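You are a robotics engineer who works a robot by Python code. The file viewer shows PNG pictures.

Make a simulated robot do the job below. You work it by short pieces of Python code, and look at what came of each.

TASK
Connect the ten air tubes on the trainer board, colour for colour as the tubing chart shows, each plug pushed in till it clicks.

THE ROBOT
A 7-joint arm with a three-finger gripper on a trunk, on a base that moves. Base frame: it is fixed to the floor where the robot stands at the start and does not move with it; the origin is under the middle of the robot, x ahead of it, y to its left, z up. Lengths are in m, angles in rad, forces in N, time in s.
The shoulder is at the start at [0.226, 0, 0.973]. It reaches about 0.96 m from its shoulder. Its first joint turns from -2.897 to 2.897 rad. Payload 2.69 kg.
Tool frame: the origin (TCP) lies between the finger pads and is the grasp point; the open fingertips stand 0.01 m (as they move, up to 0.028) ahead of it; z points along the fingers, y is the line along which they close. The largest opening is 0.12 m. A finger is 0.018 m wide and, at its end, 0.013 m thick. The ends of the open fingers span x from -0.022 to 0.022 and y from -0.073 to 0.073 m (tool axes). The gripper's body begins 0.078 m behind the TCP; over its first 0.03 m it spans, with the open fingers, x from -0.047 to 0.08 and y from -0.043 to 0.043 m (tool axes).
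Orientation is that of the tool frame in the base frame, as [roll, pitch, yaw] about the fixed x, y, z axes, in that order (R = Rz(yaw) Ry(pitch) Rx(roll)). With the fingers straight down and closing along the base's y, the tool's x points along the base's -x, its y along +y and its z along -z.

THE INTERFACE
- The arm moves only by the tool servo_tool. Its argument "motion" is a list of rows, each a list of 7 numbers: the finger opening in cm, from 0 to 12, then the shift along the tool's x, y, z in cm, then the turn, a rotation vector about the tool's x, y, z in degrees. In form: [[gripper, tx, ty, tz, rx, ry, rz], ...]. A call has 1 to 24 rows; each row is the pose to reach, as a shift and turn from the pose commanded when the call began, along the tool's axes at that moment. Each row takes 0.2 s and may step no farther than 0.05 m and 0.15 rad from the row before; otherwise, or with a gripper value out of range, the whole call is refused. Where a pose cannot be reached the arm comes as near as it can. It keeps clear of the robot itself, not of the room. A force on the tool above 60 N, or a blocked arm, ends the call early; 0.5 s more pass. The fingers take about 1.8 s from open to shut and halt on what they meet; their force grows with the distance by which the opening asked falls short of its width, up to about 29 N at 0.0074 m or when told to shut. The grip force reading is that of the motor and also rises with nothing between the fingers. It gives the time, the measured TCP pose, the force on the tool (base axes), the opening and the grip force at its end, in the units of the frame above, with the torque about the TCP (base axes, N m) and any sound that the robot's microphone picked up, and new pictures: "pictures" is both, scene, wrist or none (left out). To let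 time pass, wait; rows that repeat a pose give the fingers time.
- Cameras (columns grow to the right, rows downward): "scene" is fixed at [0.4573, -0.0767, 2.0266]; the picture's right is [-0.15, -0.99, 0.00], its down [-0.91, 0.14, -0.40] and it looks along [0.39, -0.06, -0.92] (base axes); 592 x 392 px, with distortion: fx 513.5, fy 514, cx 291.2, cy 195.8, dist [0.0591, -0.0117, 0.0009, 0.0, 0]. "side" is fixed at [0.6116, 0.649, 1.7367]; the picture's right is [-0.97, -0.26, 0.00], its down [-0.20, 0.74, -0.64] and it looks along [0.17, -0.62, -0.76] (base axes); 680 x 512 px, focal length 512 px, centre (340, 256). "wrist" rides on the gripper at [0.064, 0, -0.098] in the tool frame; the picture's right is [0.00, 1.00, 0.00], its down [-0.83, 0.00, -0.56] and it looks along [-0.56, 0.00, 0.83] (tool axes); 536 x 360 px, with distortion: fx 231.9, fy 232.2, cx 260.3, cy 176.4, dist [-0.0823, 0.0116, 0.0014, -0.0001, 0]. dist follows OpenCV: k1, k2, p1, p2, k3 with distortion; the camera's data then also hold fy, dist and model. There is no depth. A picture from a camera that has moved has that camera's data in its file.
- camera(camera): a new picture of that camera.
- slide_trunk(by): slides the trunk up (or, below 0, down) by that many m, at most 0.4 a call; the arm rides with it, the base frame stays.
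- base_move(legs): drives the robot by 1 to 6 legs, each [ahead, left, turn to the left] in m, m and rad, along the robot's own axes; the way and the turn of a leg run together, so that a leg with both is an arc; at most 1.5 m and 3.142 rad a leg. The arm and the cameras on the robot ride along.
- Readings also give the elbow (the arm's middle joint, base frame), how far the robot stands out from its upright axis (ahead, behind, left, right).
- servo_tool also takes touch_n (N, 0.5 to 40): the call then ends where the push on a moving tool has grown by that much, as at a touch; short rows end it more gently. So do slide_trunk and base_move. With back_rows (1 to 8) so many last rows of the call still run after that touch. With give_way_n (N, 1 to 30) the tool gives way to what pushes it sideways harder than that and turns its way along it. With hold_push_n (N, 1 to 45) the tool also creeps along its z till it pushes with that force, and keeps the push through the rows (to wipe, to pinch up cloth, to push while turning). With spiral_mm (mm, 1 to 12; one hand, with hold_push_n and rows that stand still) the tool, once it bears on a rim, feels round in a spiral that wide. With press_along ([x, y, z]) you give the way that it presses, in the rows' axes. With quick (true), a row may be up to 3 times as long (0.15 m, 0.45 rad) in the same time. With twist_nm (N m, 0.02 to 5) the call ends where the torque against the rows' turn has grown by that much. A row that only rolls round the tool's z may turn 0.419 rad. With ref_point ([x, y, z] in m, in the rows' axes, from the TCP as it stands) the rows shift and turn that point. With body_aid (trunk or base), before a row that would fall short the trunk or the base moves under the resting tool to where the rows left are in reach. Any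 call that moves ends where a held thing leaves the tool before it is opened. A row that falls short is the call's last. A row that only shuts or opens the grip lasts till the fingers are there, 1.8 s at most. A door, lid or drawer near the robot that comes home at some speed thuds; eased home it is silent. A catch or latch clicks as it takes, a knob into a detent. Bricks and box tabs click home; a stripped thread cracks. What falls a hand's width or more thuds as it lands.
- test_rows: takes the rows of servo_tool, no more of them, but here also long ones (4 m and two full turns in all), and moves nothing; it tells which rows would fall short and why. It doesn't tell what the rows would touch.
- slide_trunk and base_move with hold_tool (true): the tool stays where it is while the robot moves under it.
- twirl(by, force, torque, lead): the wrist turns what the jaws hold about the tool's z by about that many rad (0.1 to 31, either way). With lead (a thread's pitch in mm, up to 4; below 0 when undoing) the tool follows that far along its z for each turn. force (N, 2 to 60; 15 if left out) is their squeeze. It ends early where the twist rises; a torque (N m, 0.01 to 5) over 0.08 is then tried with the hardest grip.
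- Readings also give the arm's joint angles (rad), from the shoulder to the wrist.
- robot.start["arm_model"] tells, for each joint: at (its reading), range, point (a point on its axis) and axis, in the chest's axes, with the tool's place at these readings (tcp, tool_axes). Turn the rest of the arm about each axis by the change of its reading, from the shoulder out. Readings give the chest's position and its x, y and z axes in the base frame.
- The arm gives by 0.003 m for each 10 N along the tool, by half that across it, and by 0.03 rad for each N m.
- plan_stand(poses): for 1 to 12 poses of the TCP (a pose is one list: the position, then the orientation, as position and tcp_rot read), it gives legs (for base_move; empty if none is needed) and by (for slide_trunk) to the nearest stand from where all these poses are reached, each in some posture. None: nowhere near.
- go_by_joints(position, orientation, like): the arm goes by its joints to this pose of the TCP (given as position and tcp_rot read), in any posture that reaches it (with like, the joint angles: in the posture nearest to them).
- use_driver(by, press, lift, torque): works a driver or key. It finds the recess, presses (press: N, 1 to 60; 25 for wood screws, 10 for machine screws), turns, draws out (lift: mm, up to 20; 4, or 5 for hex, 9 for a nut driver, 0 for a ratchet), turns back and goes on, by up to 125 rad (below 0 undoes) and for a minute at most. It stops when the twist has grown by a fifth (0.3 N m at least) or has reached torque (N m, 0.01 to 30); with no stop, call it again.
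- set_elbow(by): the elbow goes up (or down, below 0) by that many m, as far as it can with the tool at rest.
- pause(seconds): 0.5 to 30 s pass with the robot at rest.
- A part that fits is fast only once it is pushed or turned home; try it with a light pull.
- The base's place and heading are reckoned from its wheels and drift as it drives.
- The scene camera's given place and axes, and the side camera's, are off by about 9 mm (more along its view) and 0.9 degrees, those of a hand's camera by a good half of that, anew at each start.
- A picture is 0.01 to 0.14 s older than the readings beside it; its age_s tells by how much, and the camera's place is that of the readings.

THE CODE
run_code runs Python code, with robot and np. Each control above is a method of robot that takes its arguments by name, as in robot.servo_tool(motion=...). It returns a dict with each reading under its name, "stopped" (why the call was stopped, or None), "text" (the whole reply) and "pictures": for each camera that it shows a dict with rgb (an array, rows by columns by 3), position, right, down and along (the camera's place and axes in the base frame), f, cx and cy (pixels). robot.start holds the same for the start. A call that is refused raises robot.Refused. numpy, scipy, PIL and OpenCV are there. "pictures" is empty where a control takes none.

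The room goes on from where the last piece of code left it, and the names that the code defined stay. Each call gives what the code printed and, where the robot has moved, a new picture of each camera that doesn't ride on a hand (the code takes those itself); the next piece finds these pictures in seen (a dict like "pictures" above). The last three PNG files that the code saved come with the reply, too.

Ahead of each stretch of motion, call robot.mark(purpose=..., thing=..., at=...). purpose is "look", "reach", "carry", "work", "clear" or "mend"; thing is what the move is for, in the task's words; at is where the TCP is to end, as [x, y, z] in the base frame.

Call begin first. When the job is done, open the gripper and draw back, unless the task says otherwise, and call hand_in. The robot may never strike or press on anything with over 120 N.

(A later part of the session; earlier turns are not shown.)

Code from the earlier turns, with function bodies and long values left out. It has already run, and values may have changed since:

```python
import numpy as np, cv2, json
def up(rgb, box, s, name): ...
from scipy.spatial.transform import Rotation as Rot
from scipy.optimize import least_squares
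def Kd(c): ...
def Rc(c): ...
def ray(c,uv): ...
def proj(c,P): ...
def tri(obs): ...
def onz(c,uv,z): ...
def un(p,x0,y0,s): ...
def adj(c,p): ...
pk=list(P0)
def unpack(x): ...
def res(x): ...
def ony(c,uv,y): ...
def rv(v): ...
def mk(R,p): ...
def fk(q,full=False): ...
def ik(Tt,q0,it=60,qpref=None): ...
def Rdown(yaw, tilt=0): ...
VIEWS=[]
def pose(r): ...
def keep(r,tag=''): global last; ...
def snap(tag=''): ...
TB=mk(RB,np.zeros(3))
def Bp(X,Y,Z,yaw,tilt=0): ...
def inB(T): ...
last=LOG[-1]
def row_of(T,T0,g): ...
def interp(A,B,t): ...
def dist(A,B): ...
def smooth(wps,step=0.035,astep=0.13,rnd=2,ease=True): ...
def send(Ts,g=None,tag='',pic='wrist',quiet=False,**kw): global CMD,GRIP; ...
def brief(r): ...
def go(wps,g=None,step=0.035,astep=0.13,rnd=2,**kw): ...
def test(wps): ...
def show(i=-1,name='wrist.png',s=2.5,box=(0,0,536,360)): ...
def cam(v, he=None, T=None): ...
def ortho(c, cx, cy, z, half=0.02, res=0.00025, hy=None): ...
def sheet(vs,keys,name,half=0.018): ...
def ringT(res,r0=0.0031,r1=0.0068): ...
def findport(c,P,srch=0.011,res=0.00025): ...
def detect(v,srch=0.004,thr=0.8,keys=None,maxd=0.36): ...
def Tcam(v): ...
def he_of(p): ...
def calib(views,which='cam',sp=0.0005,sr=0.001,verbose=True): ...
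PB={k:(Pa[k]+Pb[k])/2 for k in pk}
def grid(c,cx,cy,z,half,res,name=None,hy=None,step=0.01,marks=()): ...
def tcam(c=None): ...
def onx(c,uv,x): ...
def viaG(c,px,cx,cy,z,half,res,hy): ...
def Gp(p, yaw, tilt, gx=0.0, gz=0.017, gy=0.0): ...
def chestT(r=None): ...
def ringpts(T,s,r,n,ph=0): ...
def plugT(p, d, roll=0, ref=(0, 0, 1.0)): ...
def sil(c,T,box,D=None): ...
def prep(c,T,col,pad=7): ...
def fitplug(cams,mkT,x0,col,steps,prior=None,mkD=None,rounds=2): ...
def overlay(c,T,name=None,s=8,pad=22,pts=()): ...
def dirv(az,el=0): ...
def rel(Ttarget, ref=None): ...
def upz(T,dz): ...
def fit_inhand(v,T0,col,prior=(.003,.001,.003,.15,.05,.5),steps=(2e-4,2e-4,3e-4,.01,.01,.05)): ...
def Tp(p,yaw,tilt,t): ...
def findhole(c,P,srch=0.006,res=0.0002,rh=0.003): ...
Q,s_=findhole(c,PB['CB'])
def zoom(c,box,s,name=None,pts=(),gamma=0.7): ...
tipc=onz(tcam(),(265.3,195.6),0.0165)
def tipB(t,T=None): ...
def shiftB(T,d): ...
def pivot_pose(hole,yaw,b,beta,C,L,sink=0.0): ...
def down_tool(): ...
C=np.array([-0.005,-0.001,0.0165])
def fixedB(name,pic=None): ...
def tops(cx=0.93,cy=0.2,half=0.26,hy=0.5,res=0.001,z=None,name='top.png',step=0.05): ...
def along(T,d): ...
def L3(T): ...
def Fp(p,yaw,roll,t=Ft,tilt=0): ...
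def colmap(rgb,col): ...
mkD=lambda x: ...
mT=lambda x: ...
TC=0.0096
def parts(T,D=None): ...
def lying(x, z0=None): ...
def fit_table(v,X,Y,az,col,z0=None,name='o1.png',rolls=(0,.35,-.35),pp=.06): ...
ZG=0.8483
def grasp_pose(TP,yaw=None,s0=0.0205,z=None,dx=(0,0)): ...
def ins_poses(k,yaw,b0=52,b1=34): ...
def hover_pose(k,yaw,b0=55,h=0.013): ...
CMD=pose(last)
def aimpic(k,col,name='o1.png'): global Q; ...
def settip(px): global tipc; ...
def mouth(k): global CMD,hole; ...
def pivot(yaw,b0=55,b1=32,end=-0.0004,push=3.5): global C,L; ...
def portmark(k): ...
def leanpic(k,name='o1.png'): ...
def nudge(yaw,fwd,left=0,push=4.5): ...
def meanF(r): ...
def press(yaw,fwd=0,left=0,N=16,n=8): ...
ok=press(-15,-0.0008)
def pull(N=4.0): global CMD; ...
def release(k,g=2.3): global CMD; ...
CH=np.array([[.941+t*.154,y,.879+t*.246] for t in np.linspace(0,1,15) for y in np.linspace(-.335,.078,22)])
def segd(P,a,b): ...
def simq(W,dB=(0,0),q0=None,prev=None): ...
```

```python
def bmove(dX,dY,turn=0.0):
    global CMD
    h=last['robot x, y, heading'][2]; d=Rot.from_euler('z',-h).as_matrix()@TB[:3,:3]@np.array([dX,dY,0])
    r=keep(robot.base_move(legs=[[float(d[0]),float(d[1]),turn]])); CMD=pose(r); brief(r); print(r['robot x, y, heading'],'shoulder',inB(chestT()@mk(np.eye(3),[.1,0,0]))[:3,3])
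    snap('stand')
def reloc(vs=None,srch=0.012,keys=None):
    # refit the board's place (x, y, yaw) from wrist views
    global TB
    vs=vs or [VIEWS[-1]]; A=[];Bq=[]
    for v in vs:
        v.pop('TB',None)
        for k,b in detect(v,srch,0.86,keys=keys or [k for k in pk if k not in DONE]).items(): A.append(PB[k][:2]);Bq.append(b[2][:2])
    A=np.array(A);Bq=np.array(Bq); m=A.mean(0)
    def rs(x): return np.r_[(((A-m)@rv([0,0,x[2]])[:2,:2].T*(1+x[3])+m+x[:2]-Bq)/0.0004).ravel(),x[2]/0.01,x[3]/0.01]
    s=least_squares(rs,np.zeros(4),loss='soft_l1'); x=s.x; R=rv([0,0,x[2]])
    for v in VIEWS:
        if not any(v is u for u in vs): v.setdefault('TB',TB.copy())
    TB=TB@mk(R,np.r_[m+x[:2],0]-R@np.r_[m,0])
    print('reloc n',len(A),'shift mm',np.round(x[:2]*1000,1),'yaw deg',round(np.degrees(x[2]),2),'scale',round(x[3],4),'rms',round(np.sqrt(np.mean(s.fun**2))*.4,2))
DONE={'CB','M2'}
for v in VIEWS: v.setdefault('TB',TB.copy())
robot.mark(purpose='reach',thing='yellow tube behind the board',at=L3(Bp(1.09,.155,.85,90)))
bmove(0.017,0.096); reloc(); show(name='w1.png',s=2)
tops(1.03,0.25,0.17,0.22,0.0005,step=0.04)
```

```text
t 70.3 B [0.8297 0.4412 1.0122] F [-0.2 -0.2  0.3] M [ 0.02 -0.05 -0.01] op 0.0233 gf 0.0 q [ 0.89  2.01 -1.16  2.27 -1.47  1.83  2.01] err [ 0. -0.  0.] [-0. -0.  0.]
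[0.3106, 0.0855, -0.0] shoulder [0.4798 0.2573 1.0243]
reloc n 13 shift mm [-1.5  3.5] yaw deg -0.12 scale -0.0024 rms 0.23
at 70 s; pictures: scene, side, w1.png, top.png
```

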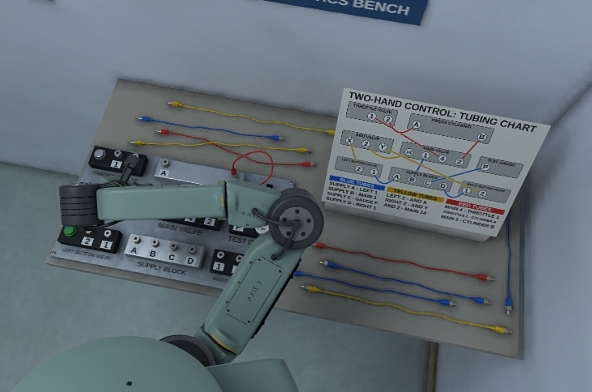

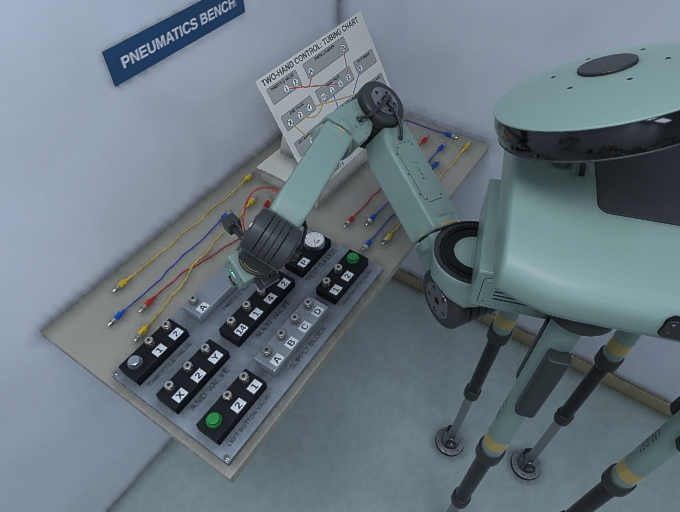

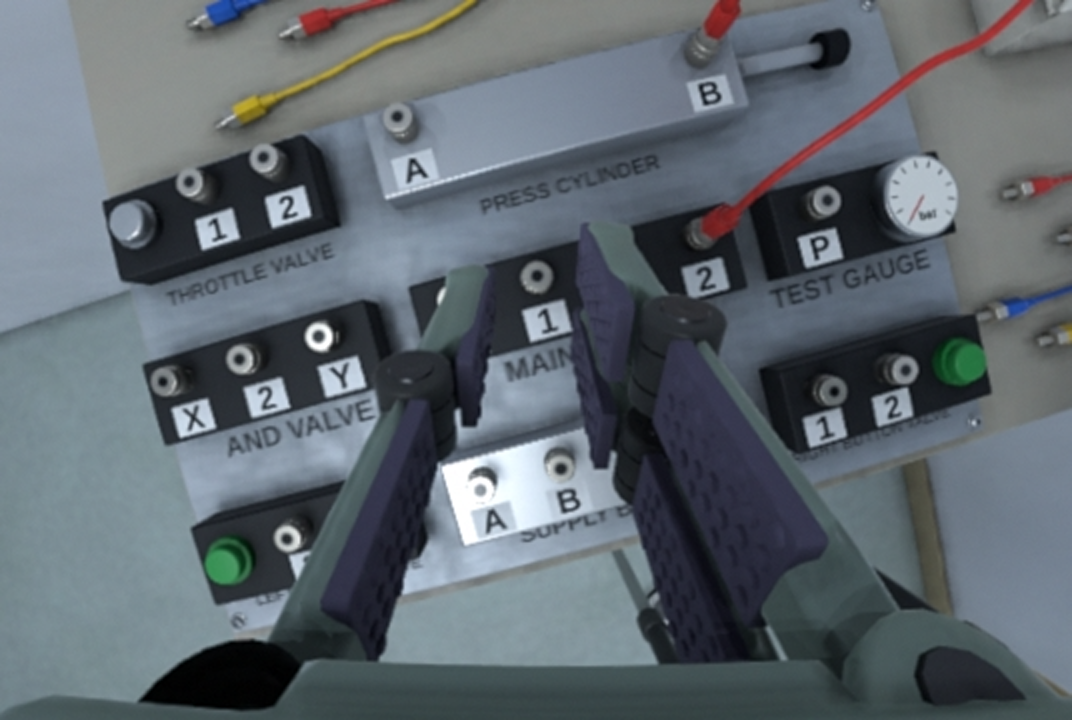

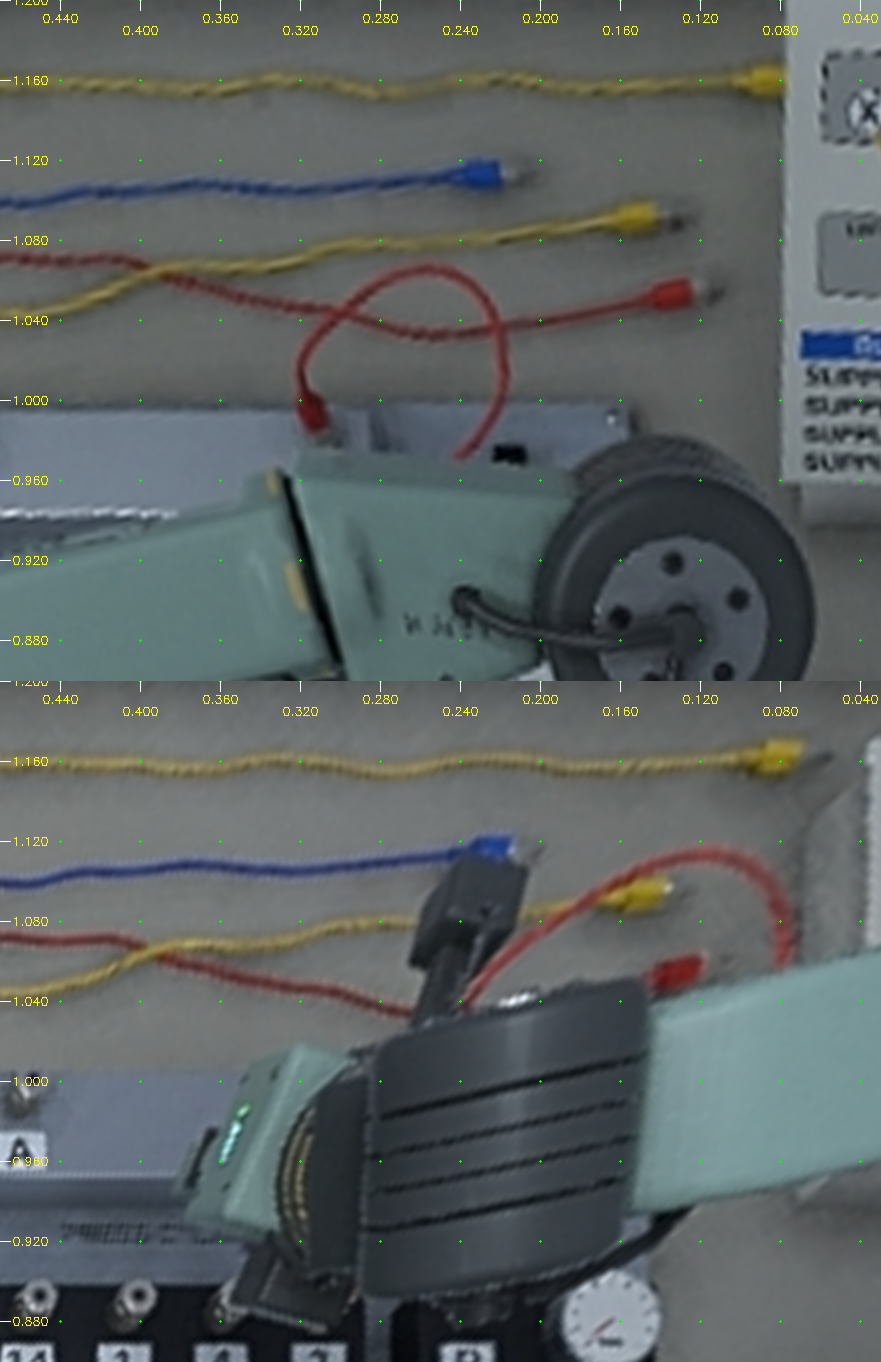

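```python
W=[Bp(.93,.44,1.06,30,12),Bp(1.07,.33,1.04,85),Bp(1.09,.22,.93,97),Bp(1.0915,.158,.885,97)]
test(W); simq(W)
r=go(W,g=2.1,tag='y2b'); show(name='w1.png',s=2)
TP=fit_table(VIEWS[-1],1.092,.152,-83,'y',rolls=(0,))
```

```text
every row is in reach
[ 0.93  1.94 -1.15  1.77 -1.26  1.73  0.76] 0.0 elbow [0.77 0.09 1.17] wrist [0.89 0.42 1.29] chart gap 0.22
[ 0.83  1.98 -1.46  1.14 -1.23  1.83 -0.77] 0.0 elbow [0.79 0.13 1.17] wrist [1.07 0.33 1.28] chart gap 0.198
[ 1.04  1.84 -1.56  1.25 -1.31  1.67 -1.13] 0.0 elbow [0.77 0.06 1.12] wrist [1.09 0.22 1.17] chart gap 0.087
[ 1.13  1.78 -1.6   1.25 -1.36  1.61 -1.23] 0.0 elbow [0.75 0.03 1.1 ] wrist [1.09 0.16 1.12] chart gap 0.025
t 74.9 B [1.0925 0.1604 0.884 ] F [-1.1 -0.6  1.1] M [ 0.02  0.02 -0.03] op 0.0213 gf 0.1 q [ 1.12  1.7  -1.48  1.25 -1.48  1.7  -1.22] err [2.3 1.2 1. ] [ 0.03 -0.11  0.06]
plug body [1.0973 0.1519] az -83.9 pitch -1.9 roll 4.1 e 0.007 collar [1.099  0.136  0.8332]
at 75 s; pictures: scene, side, w1.png, o1.png
```

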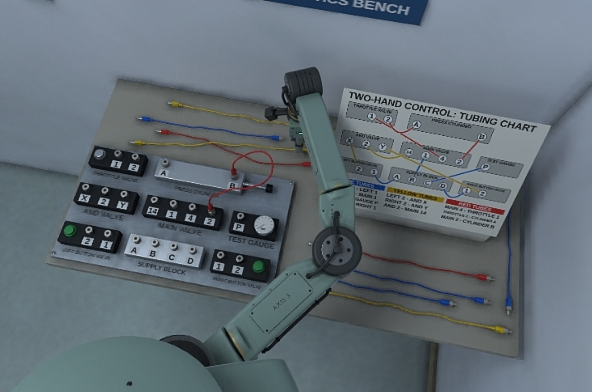

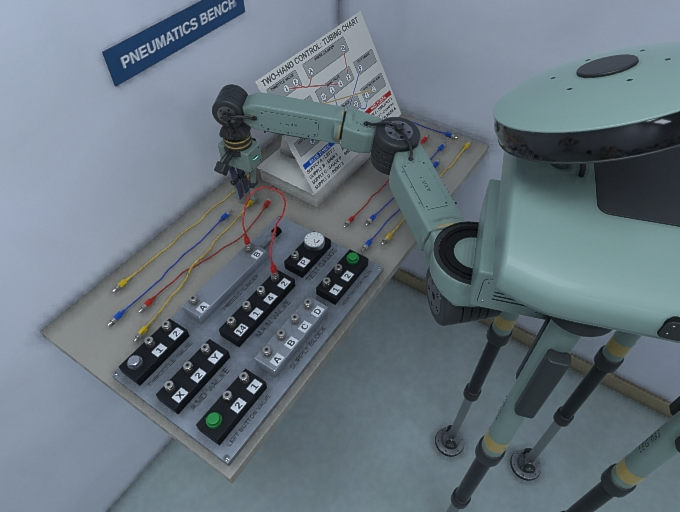

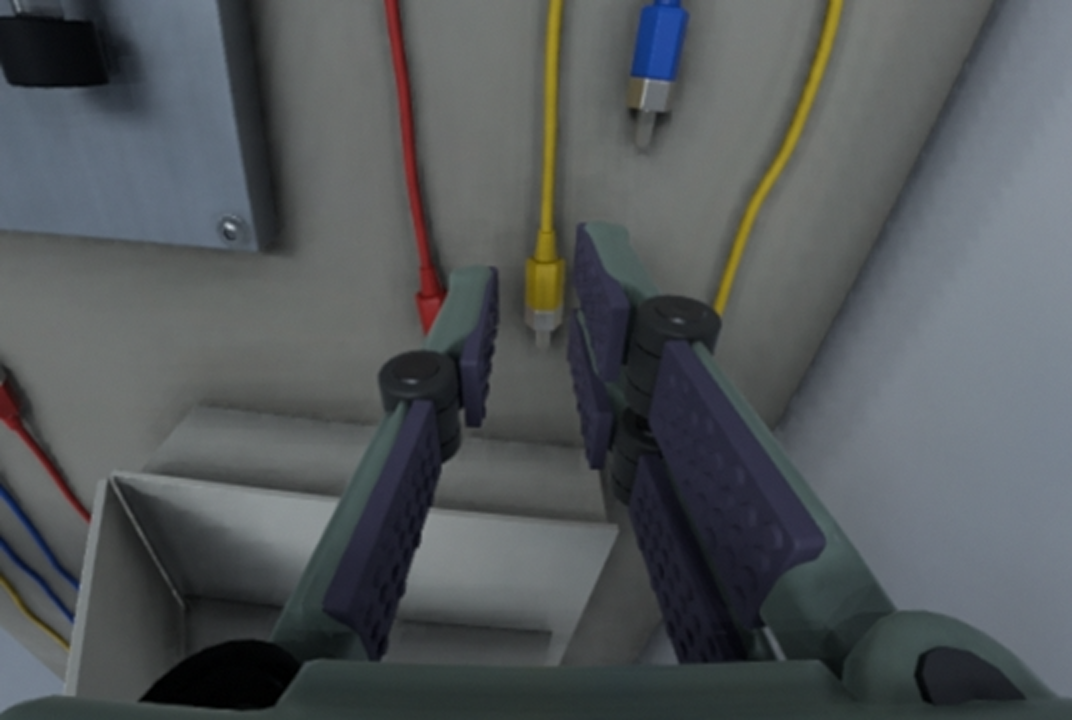

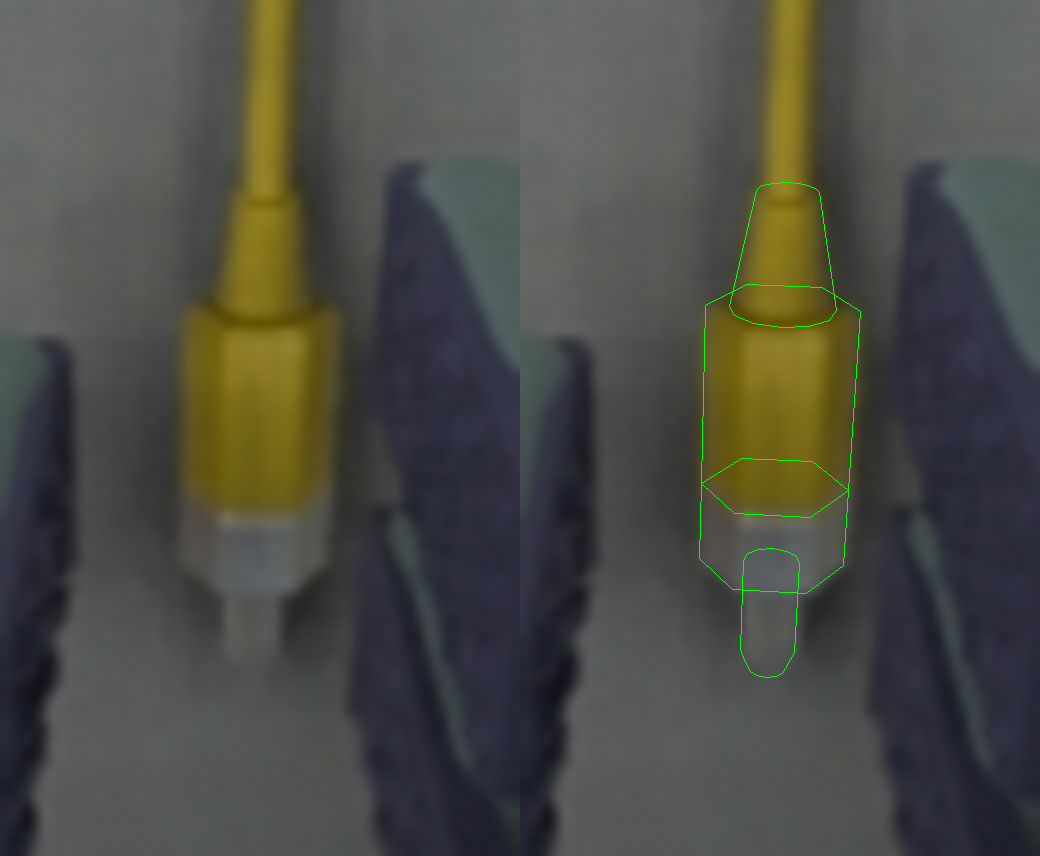

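```python
def pick(TP,yaw=None,z=None,dx=(0,0),g=None,s0=0.0205):
    global CMD
    Tg=rel(grasp_pose(TP,yaw,z=z,dx=dx,s0=s0)); h=CMD[2,3]-Tg[2,3]
    Ts=[upz(Tg,d) for d in [.03,.02,.012,.007] if d<h-.006]+[upz(Tg,d) for d in [.004,.002,.0005,-.001,-.0025,-.004]]
    r=send(Ts,g=g,touch_n=2.5,tag='down',quiet=True); zt=pose(r)[2,3]-(ZG if z is None else z)
    print('down: stopped',bool(r['stopped']),'dz mm',round(zt*1000,1),'F',np.round(TB[:3,:3].T@r['ft_force'],1))
    if zt>0.0028: print('TOO HIGH'); show(name='w1.png',s=5,box=(170,60,400,260)); return False
    r=send([CMD],g=0.85,tag='grip'); return r['opening']>0.011
def autotip(col,v=None):
    # plug lies across the fingers: fit its place along x, y and its slant
    global tipc,HP
    v=v or VIEWS[-1]; c=tcam(v['c'])
    mT=lambda x:plugT(np.array([x[0],x[1],0.016])+0.016*dirv(np.pi+x[2],x[3]),dirv(np.pi+x[2],x[3]),x[4],ref=(0,0,-1.))
    best=min([fitplug([c],mT,[-.0045,0,0,0,r0],col,[2e-4,2e-4,.01,.02,.06],prior=[.01,.002,.2,.03,.5]) for r0 in (0,np.pi/6)],key=lambda b:b[1])
    x,e=best; HP=mT(x); tipc=HP[:3,3]+TC*HP[:3,2]
    print('tipc',np.round(tipc*1000,1),'px',np.round(proj(c,[tipc])[0],1),'slant',np.round(np.degrees(x[2:]),1),'e',round(e,3))
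if pick(TP):
    tipc=np.array([-0.030,-0.0008,0.0165])
    Th=hover_pose('AX',-15,50)
    robot.mark(purpose='carry',thing='yellow tube to AND valve X',at=L3(Th))
    W=[shiftB(CMD,[0,.01,.07]),Bp(1.07,.26,1.03,70),Bp(.97,.45,1.06,20,20),Bp(.88,.62,1.01,-12,45),upz(Th,.025),Th]
    test(W)
    r=go(W,step=0.036,astep=0.125,tag='hover'); show(name='w1.png',s=2)
    autotip('y'); aimpic('AX','y')
```

```text
down: stopped True dz mm 1.0 F [-0.  -0.2  0. ]
t 78.8 B [1.0968 0.1537 0.8491] F [ 0.9 -0.2 -0.3] M [-0.03 -0.01 -0.06] op 0.0138 gf 17.2 q [ 1.12  1.65 -1.51  1.24 -1.51  1.65 -1.22] err [-0.   0.   0.2] [-0.11 -0.11  0.06]
   >> None | ['mean force: [0.16, 0.09, 0.23]']
every row is in reach
t 83.6 B [0.869  0.6392 0.9238] F [-0.2  0.5 -0.2] M [ 0.03  0.02 -0.04] op 0.0138 gf 16.7 q [ 0.15  1.98 -1.75  1.87 -1.9   1.86  2.23] err [-3.7 -0.2  3.9] [ 0.01  0.19 -0.32]
tipc [-30.1  -0.7  16.4] px [265.8 195.1] slant [ 0.6  1.  15.7] e 0.03
others {'T1': [-3.6, 1.7], 'T2': [-3.3, 2.9], 'CA': [-3.1, 4.4], 'AY': [-1.8, 2.9], 'M14': [-1.5, 4.7]} 
hole [-2.9  0.7] score 1.13
at 84 s; pictures: scene, side, w1.png, o1.png
```

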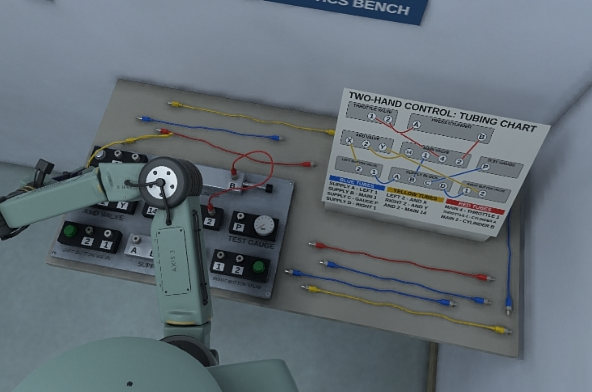

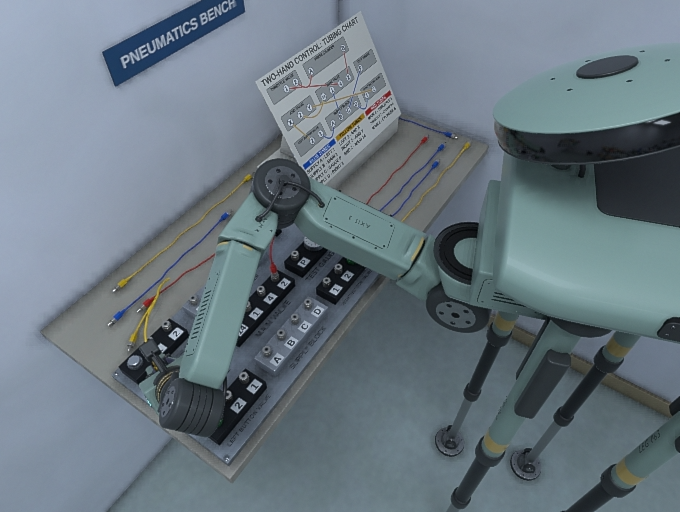

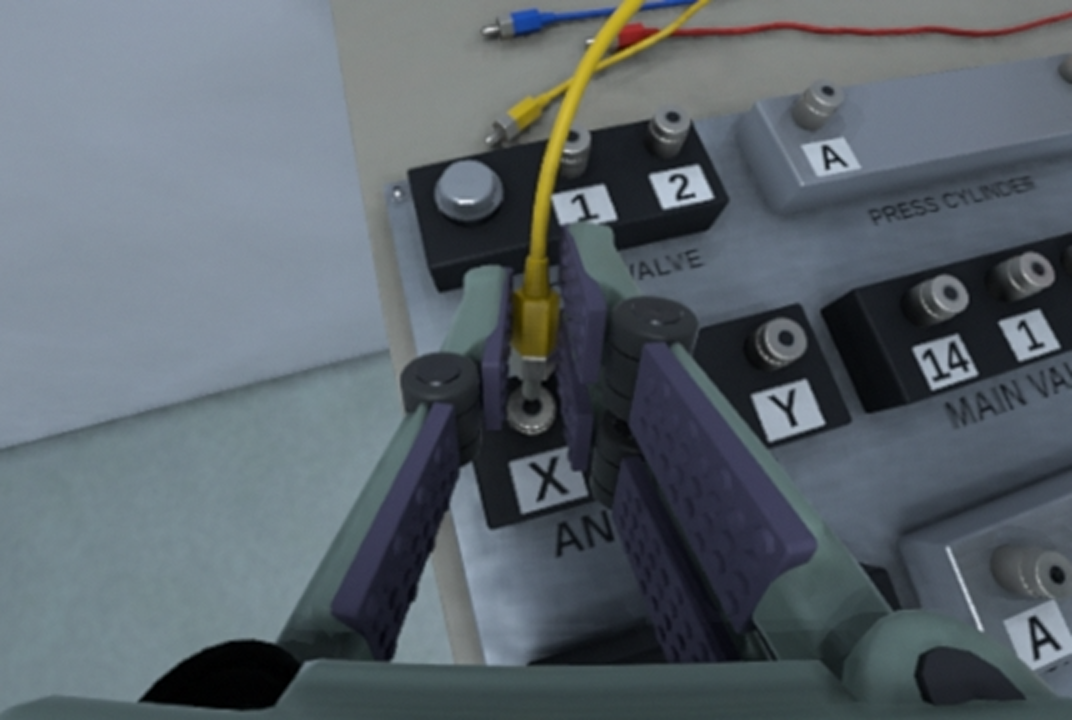

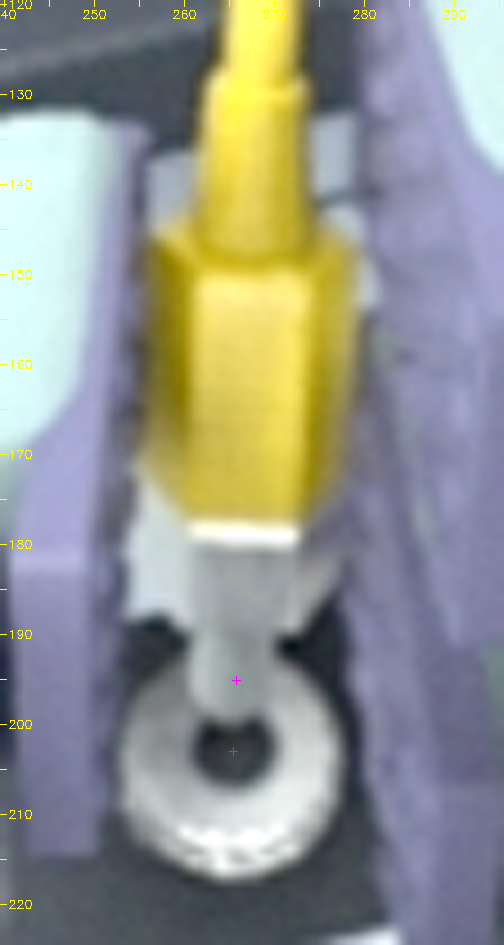

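```python
def solve_aim(k):
    # camera place from the neighbouring ports and the hole itself; Q: the hole in the terms of the measured pose
    global Q
    v=VIEWS[-1]; c=cam(v); o=dict(v.get('ports',{})); o.pop(k,None)
    ks=list(o); P=np.array([PB[a] for a in ks]+[PB[k]]); U=np.array([o[a][0] for a in ks]+[proj(c,[Q])[0]]); w_=np.array([.6]*len(ks)+[.1])[:,None]
    def rs(x):
        c2=dict(c); c2['position']=c['position']+x
        return np.r_[((proj(c2,P)-U)/w_).ravel(),x/np.array([.005,.005,.002])]
    x=least_squares(rs,np.zeros(3),loss='soft_l1').x; Q=PB[k]-x; print('cam shift',np.round(x*1000,1),'to go',np.round((Q-tipB(tipc))*1000,1))
def stand_up(k,yaw,b0,end=0.0022,b1=32):
    solve_aim(k); dz,F=mouth(k)
    if -0.0035<dz<0.0018:
        pivot(yaw,b0,b1,end); leanpic(k); return True
    zoom(VIEWS[-1]['c'],(240,120,296,225),9,'o1.png'); return False
settip((265.2,195.2))
stand_up('AX',-15,50)
```

```text
tipc [-30.2  -1.1  16.5]
cam shift [ 2.4 -0.5  3.1] to go [ -3.    0.4 -10.5]
mouth: stopped True tip over port top mm 2.9 F [-0.2 -1.5  0.7] []
at 85 s; pictures: scene, side, o1.png
```

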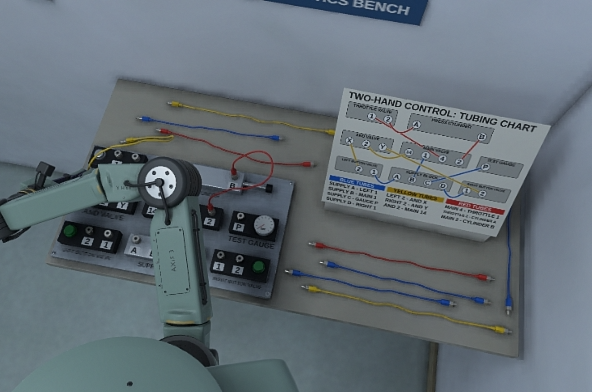

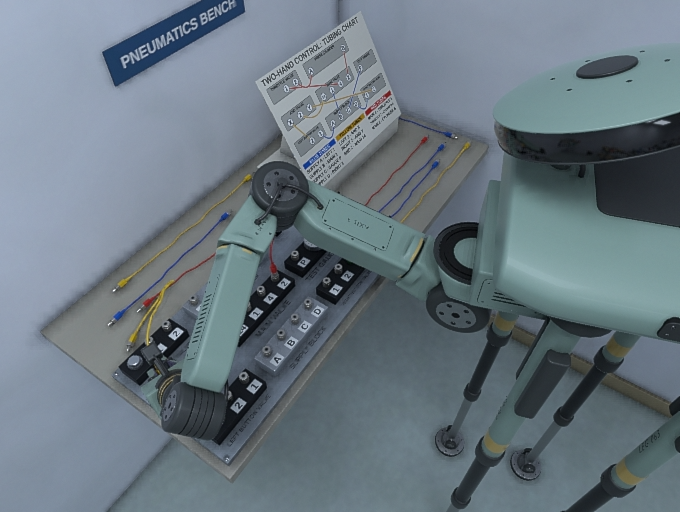

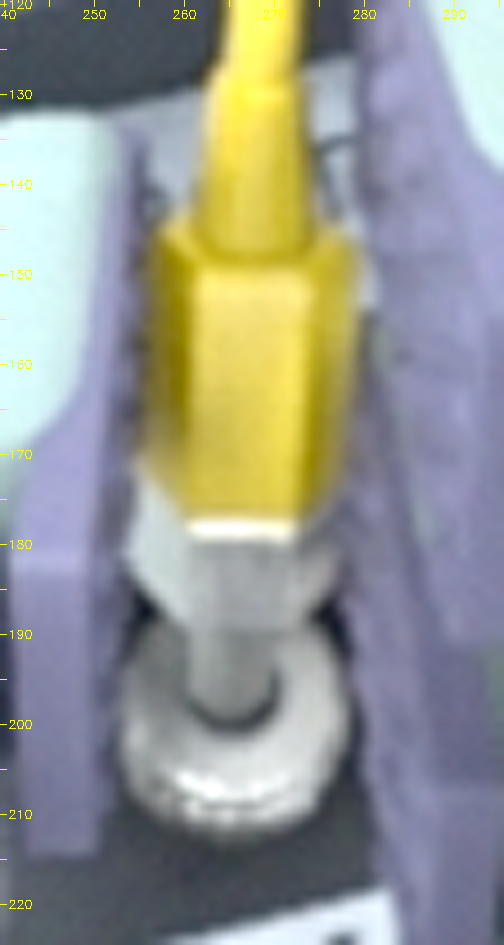

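```python
pivot(-15,50,32,0.0022); leanpic('AX')
```

```text
t 87.9 B [0.8584 0.6433 0.9219] F [ 1.7 -2.4  2.1] M [-0.1  -0.13  0.01] op 0.0119 gf 13.0 q [ 0.24  1.92 -1.6   1.8  -1.72  1.78  2.12] err [-0. -0.  0.] [ 0. -0.  0.]
   >> None | ['mean force: [1.27, -3.53, 2.19]']
C fwd,left,up mm [ 3.7  1.6 17.5] L 25.2
ports ['AY', 'M14', 'SA'] cam shift [ 1.4 -2.1  1.2]
port px, upright top px [[264.9, 165.9], [265.8, 164.3]]
at 88 s; pictures: scene, side, o1.png
```

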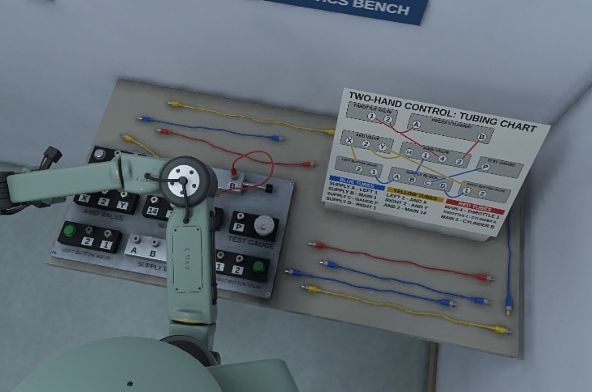

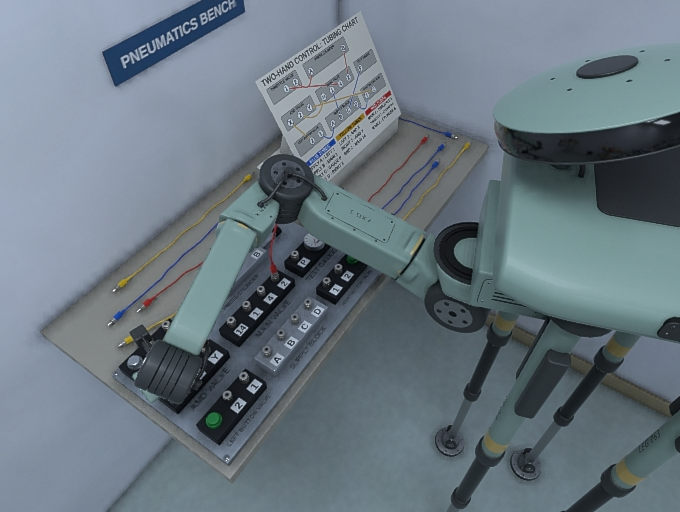

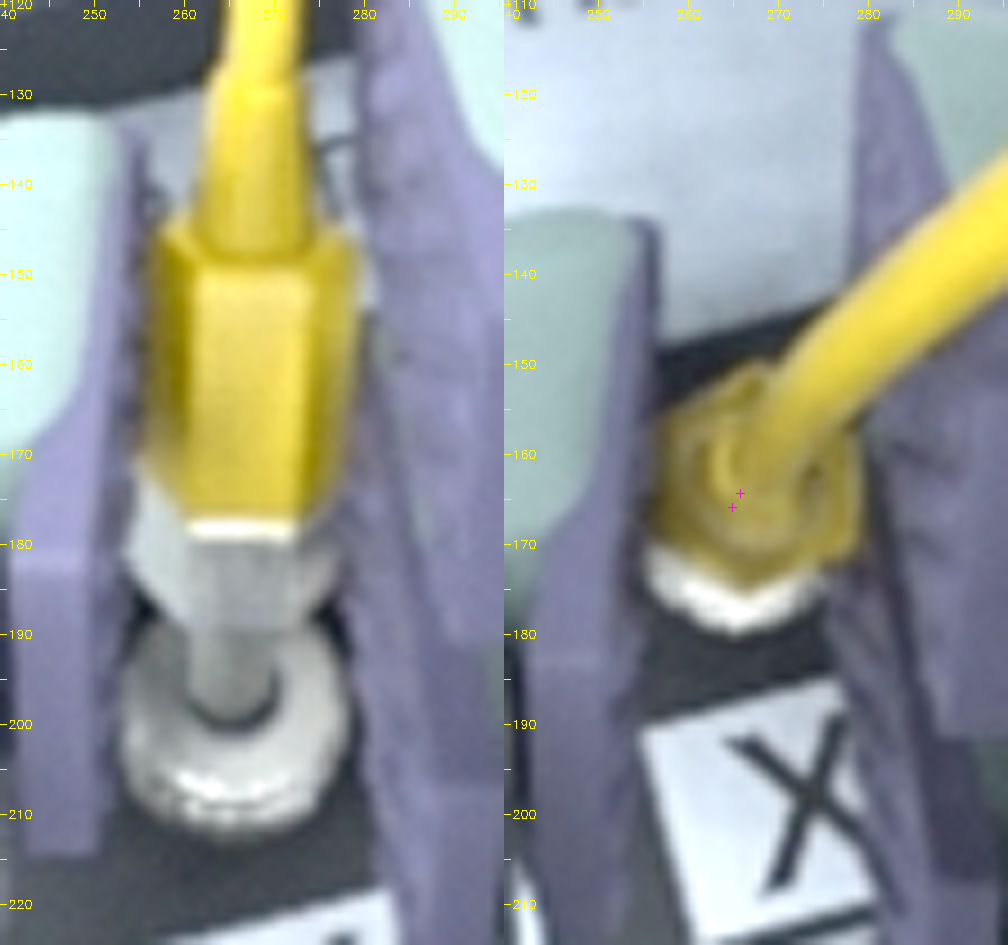

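```python
ok=press(-15,-0.0005,-0.0008)
if ok: print(pull())
tops(1.0,0.58,0.12,0.13,0.0004,step=0.02); show(name='w1.png',s=2)
```

```text
t 91.3 B [0.8568 0.643  0.9128] F [ 3.1 -3.  14.6] M [-0.16 -0.28 -0.06] op 0.0119 gf 28.9 q [ 0.23  1.9  -1.61  1.81 -1.74  1.78  2.14] err [0. 0. 0.] [ 0. -0. -0.]
   >> None | ['mean force: [3.21, -3.97, 15.62]', 'heard: snap']
sank mm 9.1 C over port 13.7
pull F [ 2.8 -2.  -2.8] rise mm 0.1 []
True
at 92 s; pictures: scene, side, top.png, w1.png
```

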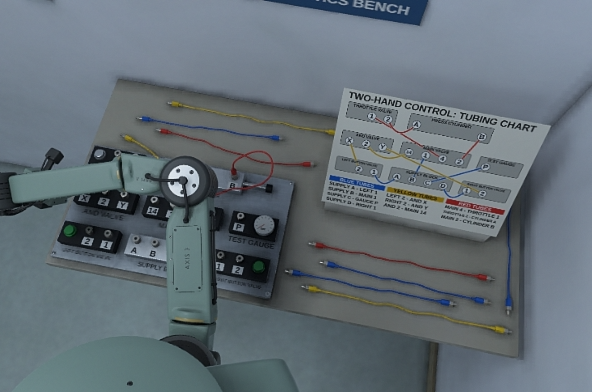

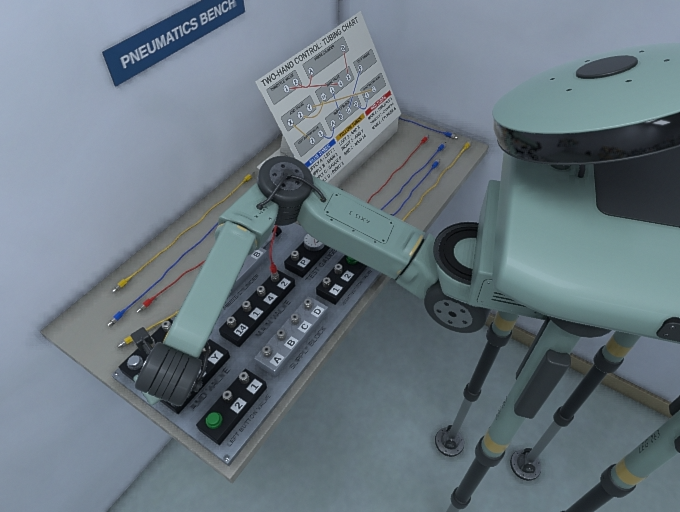

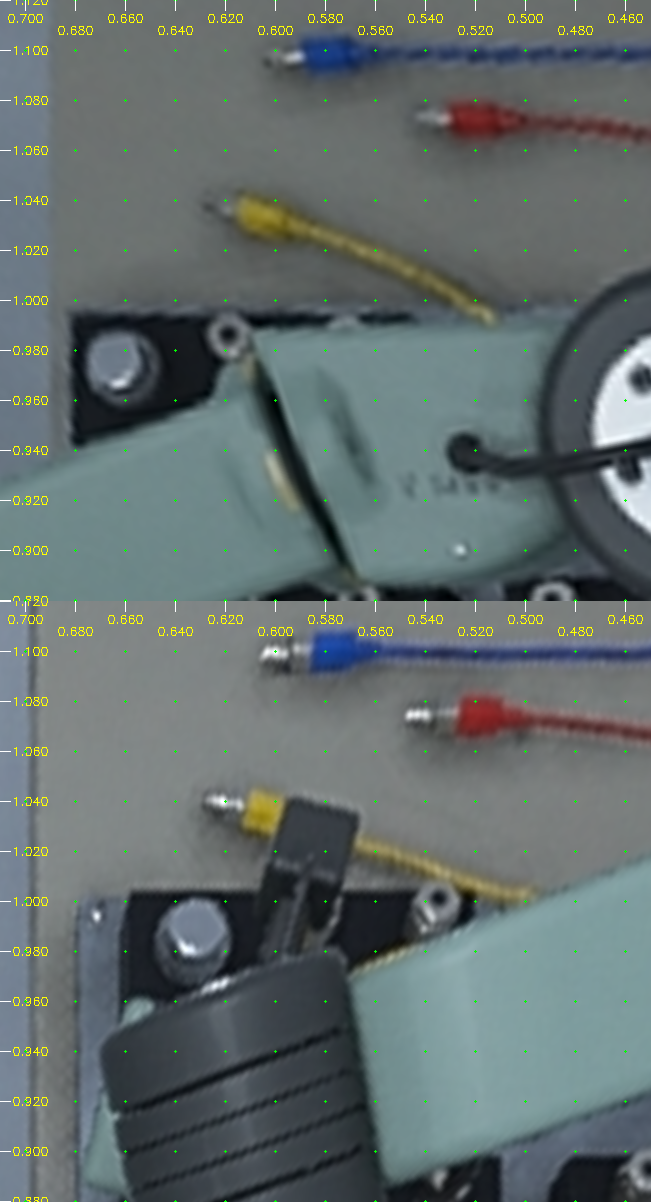

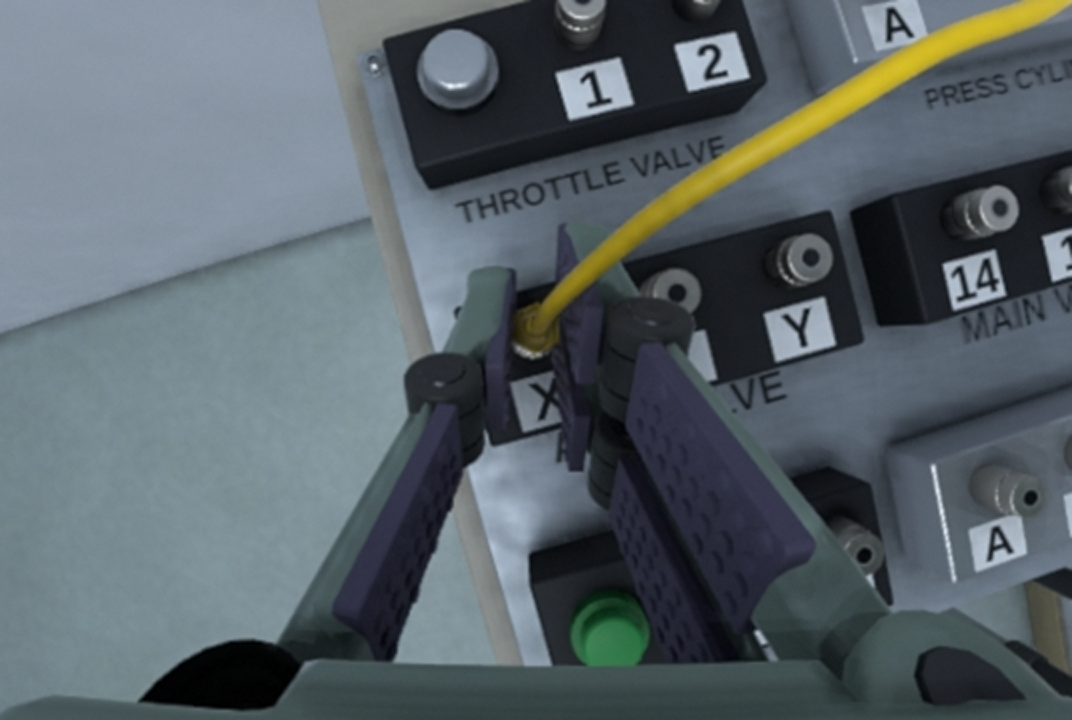

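```python
DONE.add('AX')
release('AX')
W=[along(CMD,[-0.008,0,-.05]),Bp(.86,.68,1.05,-30,18),Bp(1.0,.66,1.03,-85),Bp(1.036,.61,.94,-106),Bp(1.034,.602,.885,-106)]
simq(W); test(W)
```

```text
[ 0.18  1.99 -1.58  1.8  -1.62  1.81  2.17] 0.0 elbow [0.8  0.34 1.17] wrist [0.7  0.69 1.15] chart gap 0.285
[ 0.1   2.07 -1.51  1.32 -1.38  1.9   2.06] 0.0 elbow [0.78 0.36 1.2 ] wrist [0.8  0.72 1.27] chart gap 0.31
[ 0.04  1.98 -1.66  0.69 -1.24  1.83  2.5 ] 0.0 elbow [0.79 0.38 1.16] wrist [1.   0.66 1.27] chart gap 0.335
[ 0.23  1.92 -1.76  0.92 -1.18  1.63  2.86] 0.0 elbow [0.82 0.32 1.14] wrist [1.04 0.61 1.18] chart gap 0.271
[ 0.29  1.88 -1.82  1.04 -1.18  1.52  2.89] 0.0 elbow [0.82 0.31 1.13] wrist [1.03 0.6  1.12] chart gap 0.249
every row is in reach
at 93 s; pictures: scene, side
```

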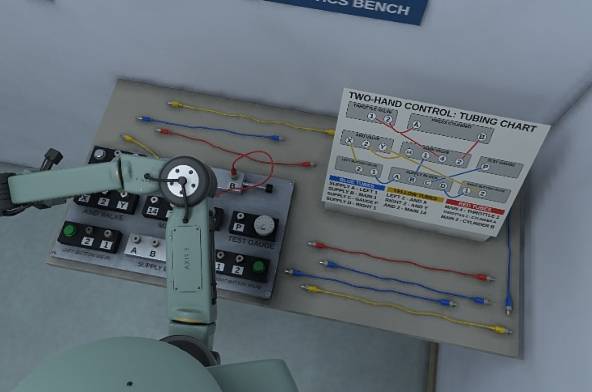

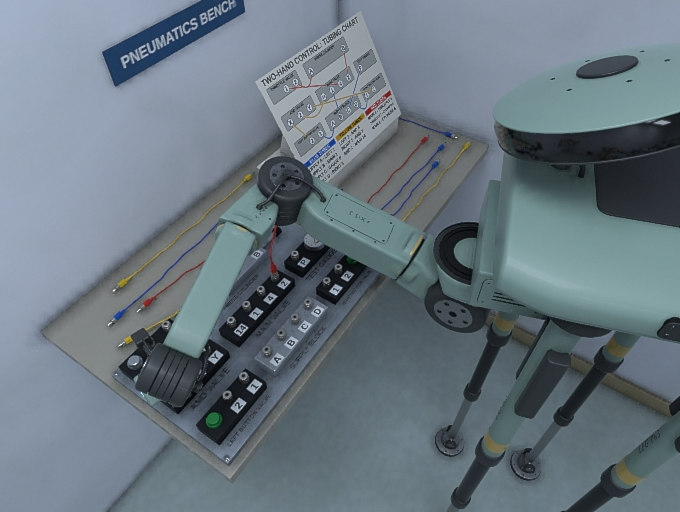

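```python
robot.mark(purpose='reach',thing='free end of the yellow tube',at=L3(Bp(1.034,.602,.85,-106)))
W=[along(CMD,[-0.008,0,-.05]),Bp(.85,.69,1.01,-30,18),Bp(.98,.68,.98,-80),Bp(1.036,.615,.93,-104),Bp(1.034,.602,.885,-106)]
r=go(W,g=2.1,tag='y2a'); show(name='w1.png',s=2)
TP=fit_table(VIEWS[-1],1.035,.606,72,'y')
```

```text
t 96.8 B [1.0315 0.6015 0.8831] F [-0.4  0.1  0.8] M [ 0.01 -0.04  0.  ] op 0.0205 gf 0.0 q [ 0.31  1.71 -1.52  1.04 -1.47  1.69  2.94] err [1.1 2.3 1.9] [-0.32 -0.11 -0.06]
plug body [1.0344 0.6045] az 74.1 pitch -0.1 roll 5.0 e 0.006 collar [1.0388 0.6199 0.8328]
at 97 s; pictures: scene, side, w1.png, o1.png
```

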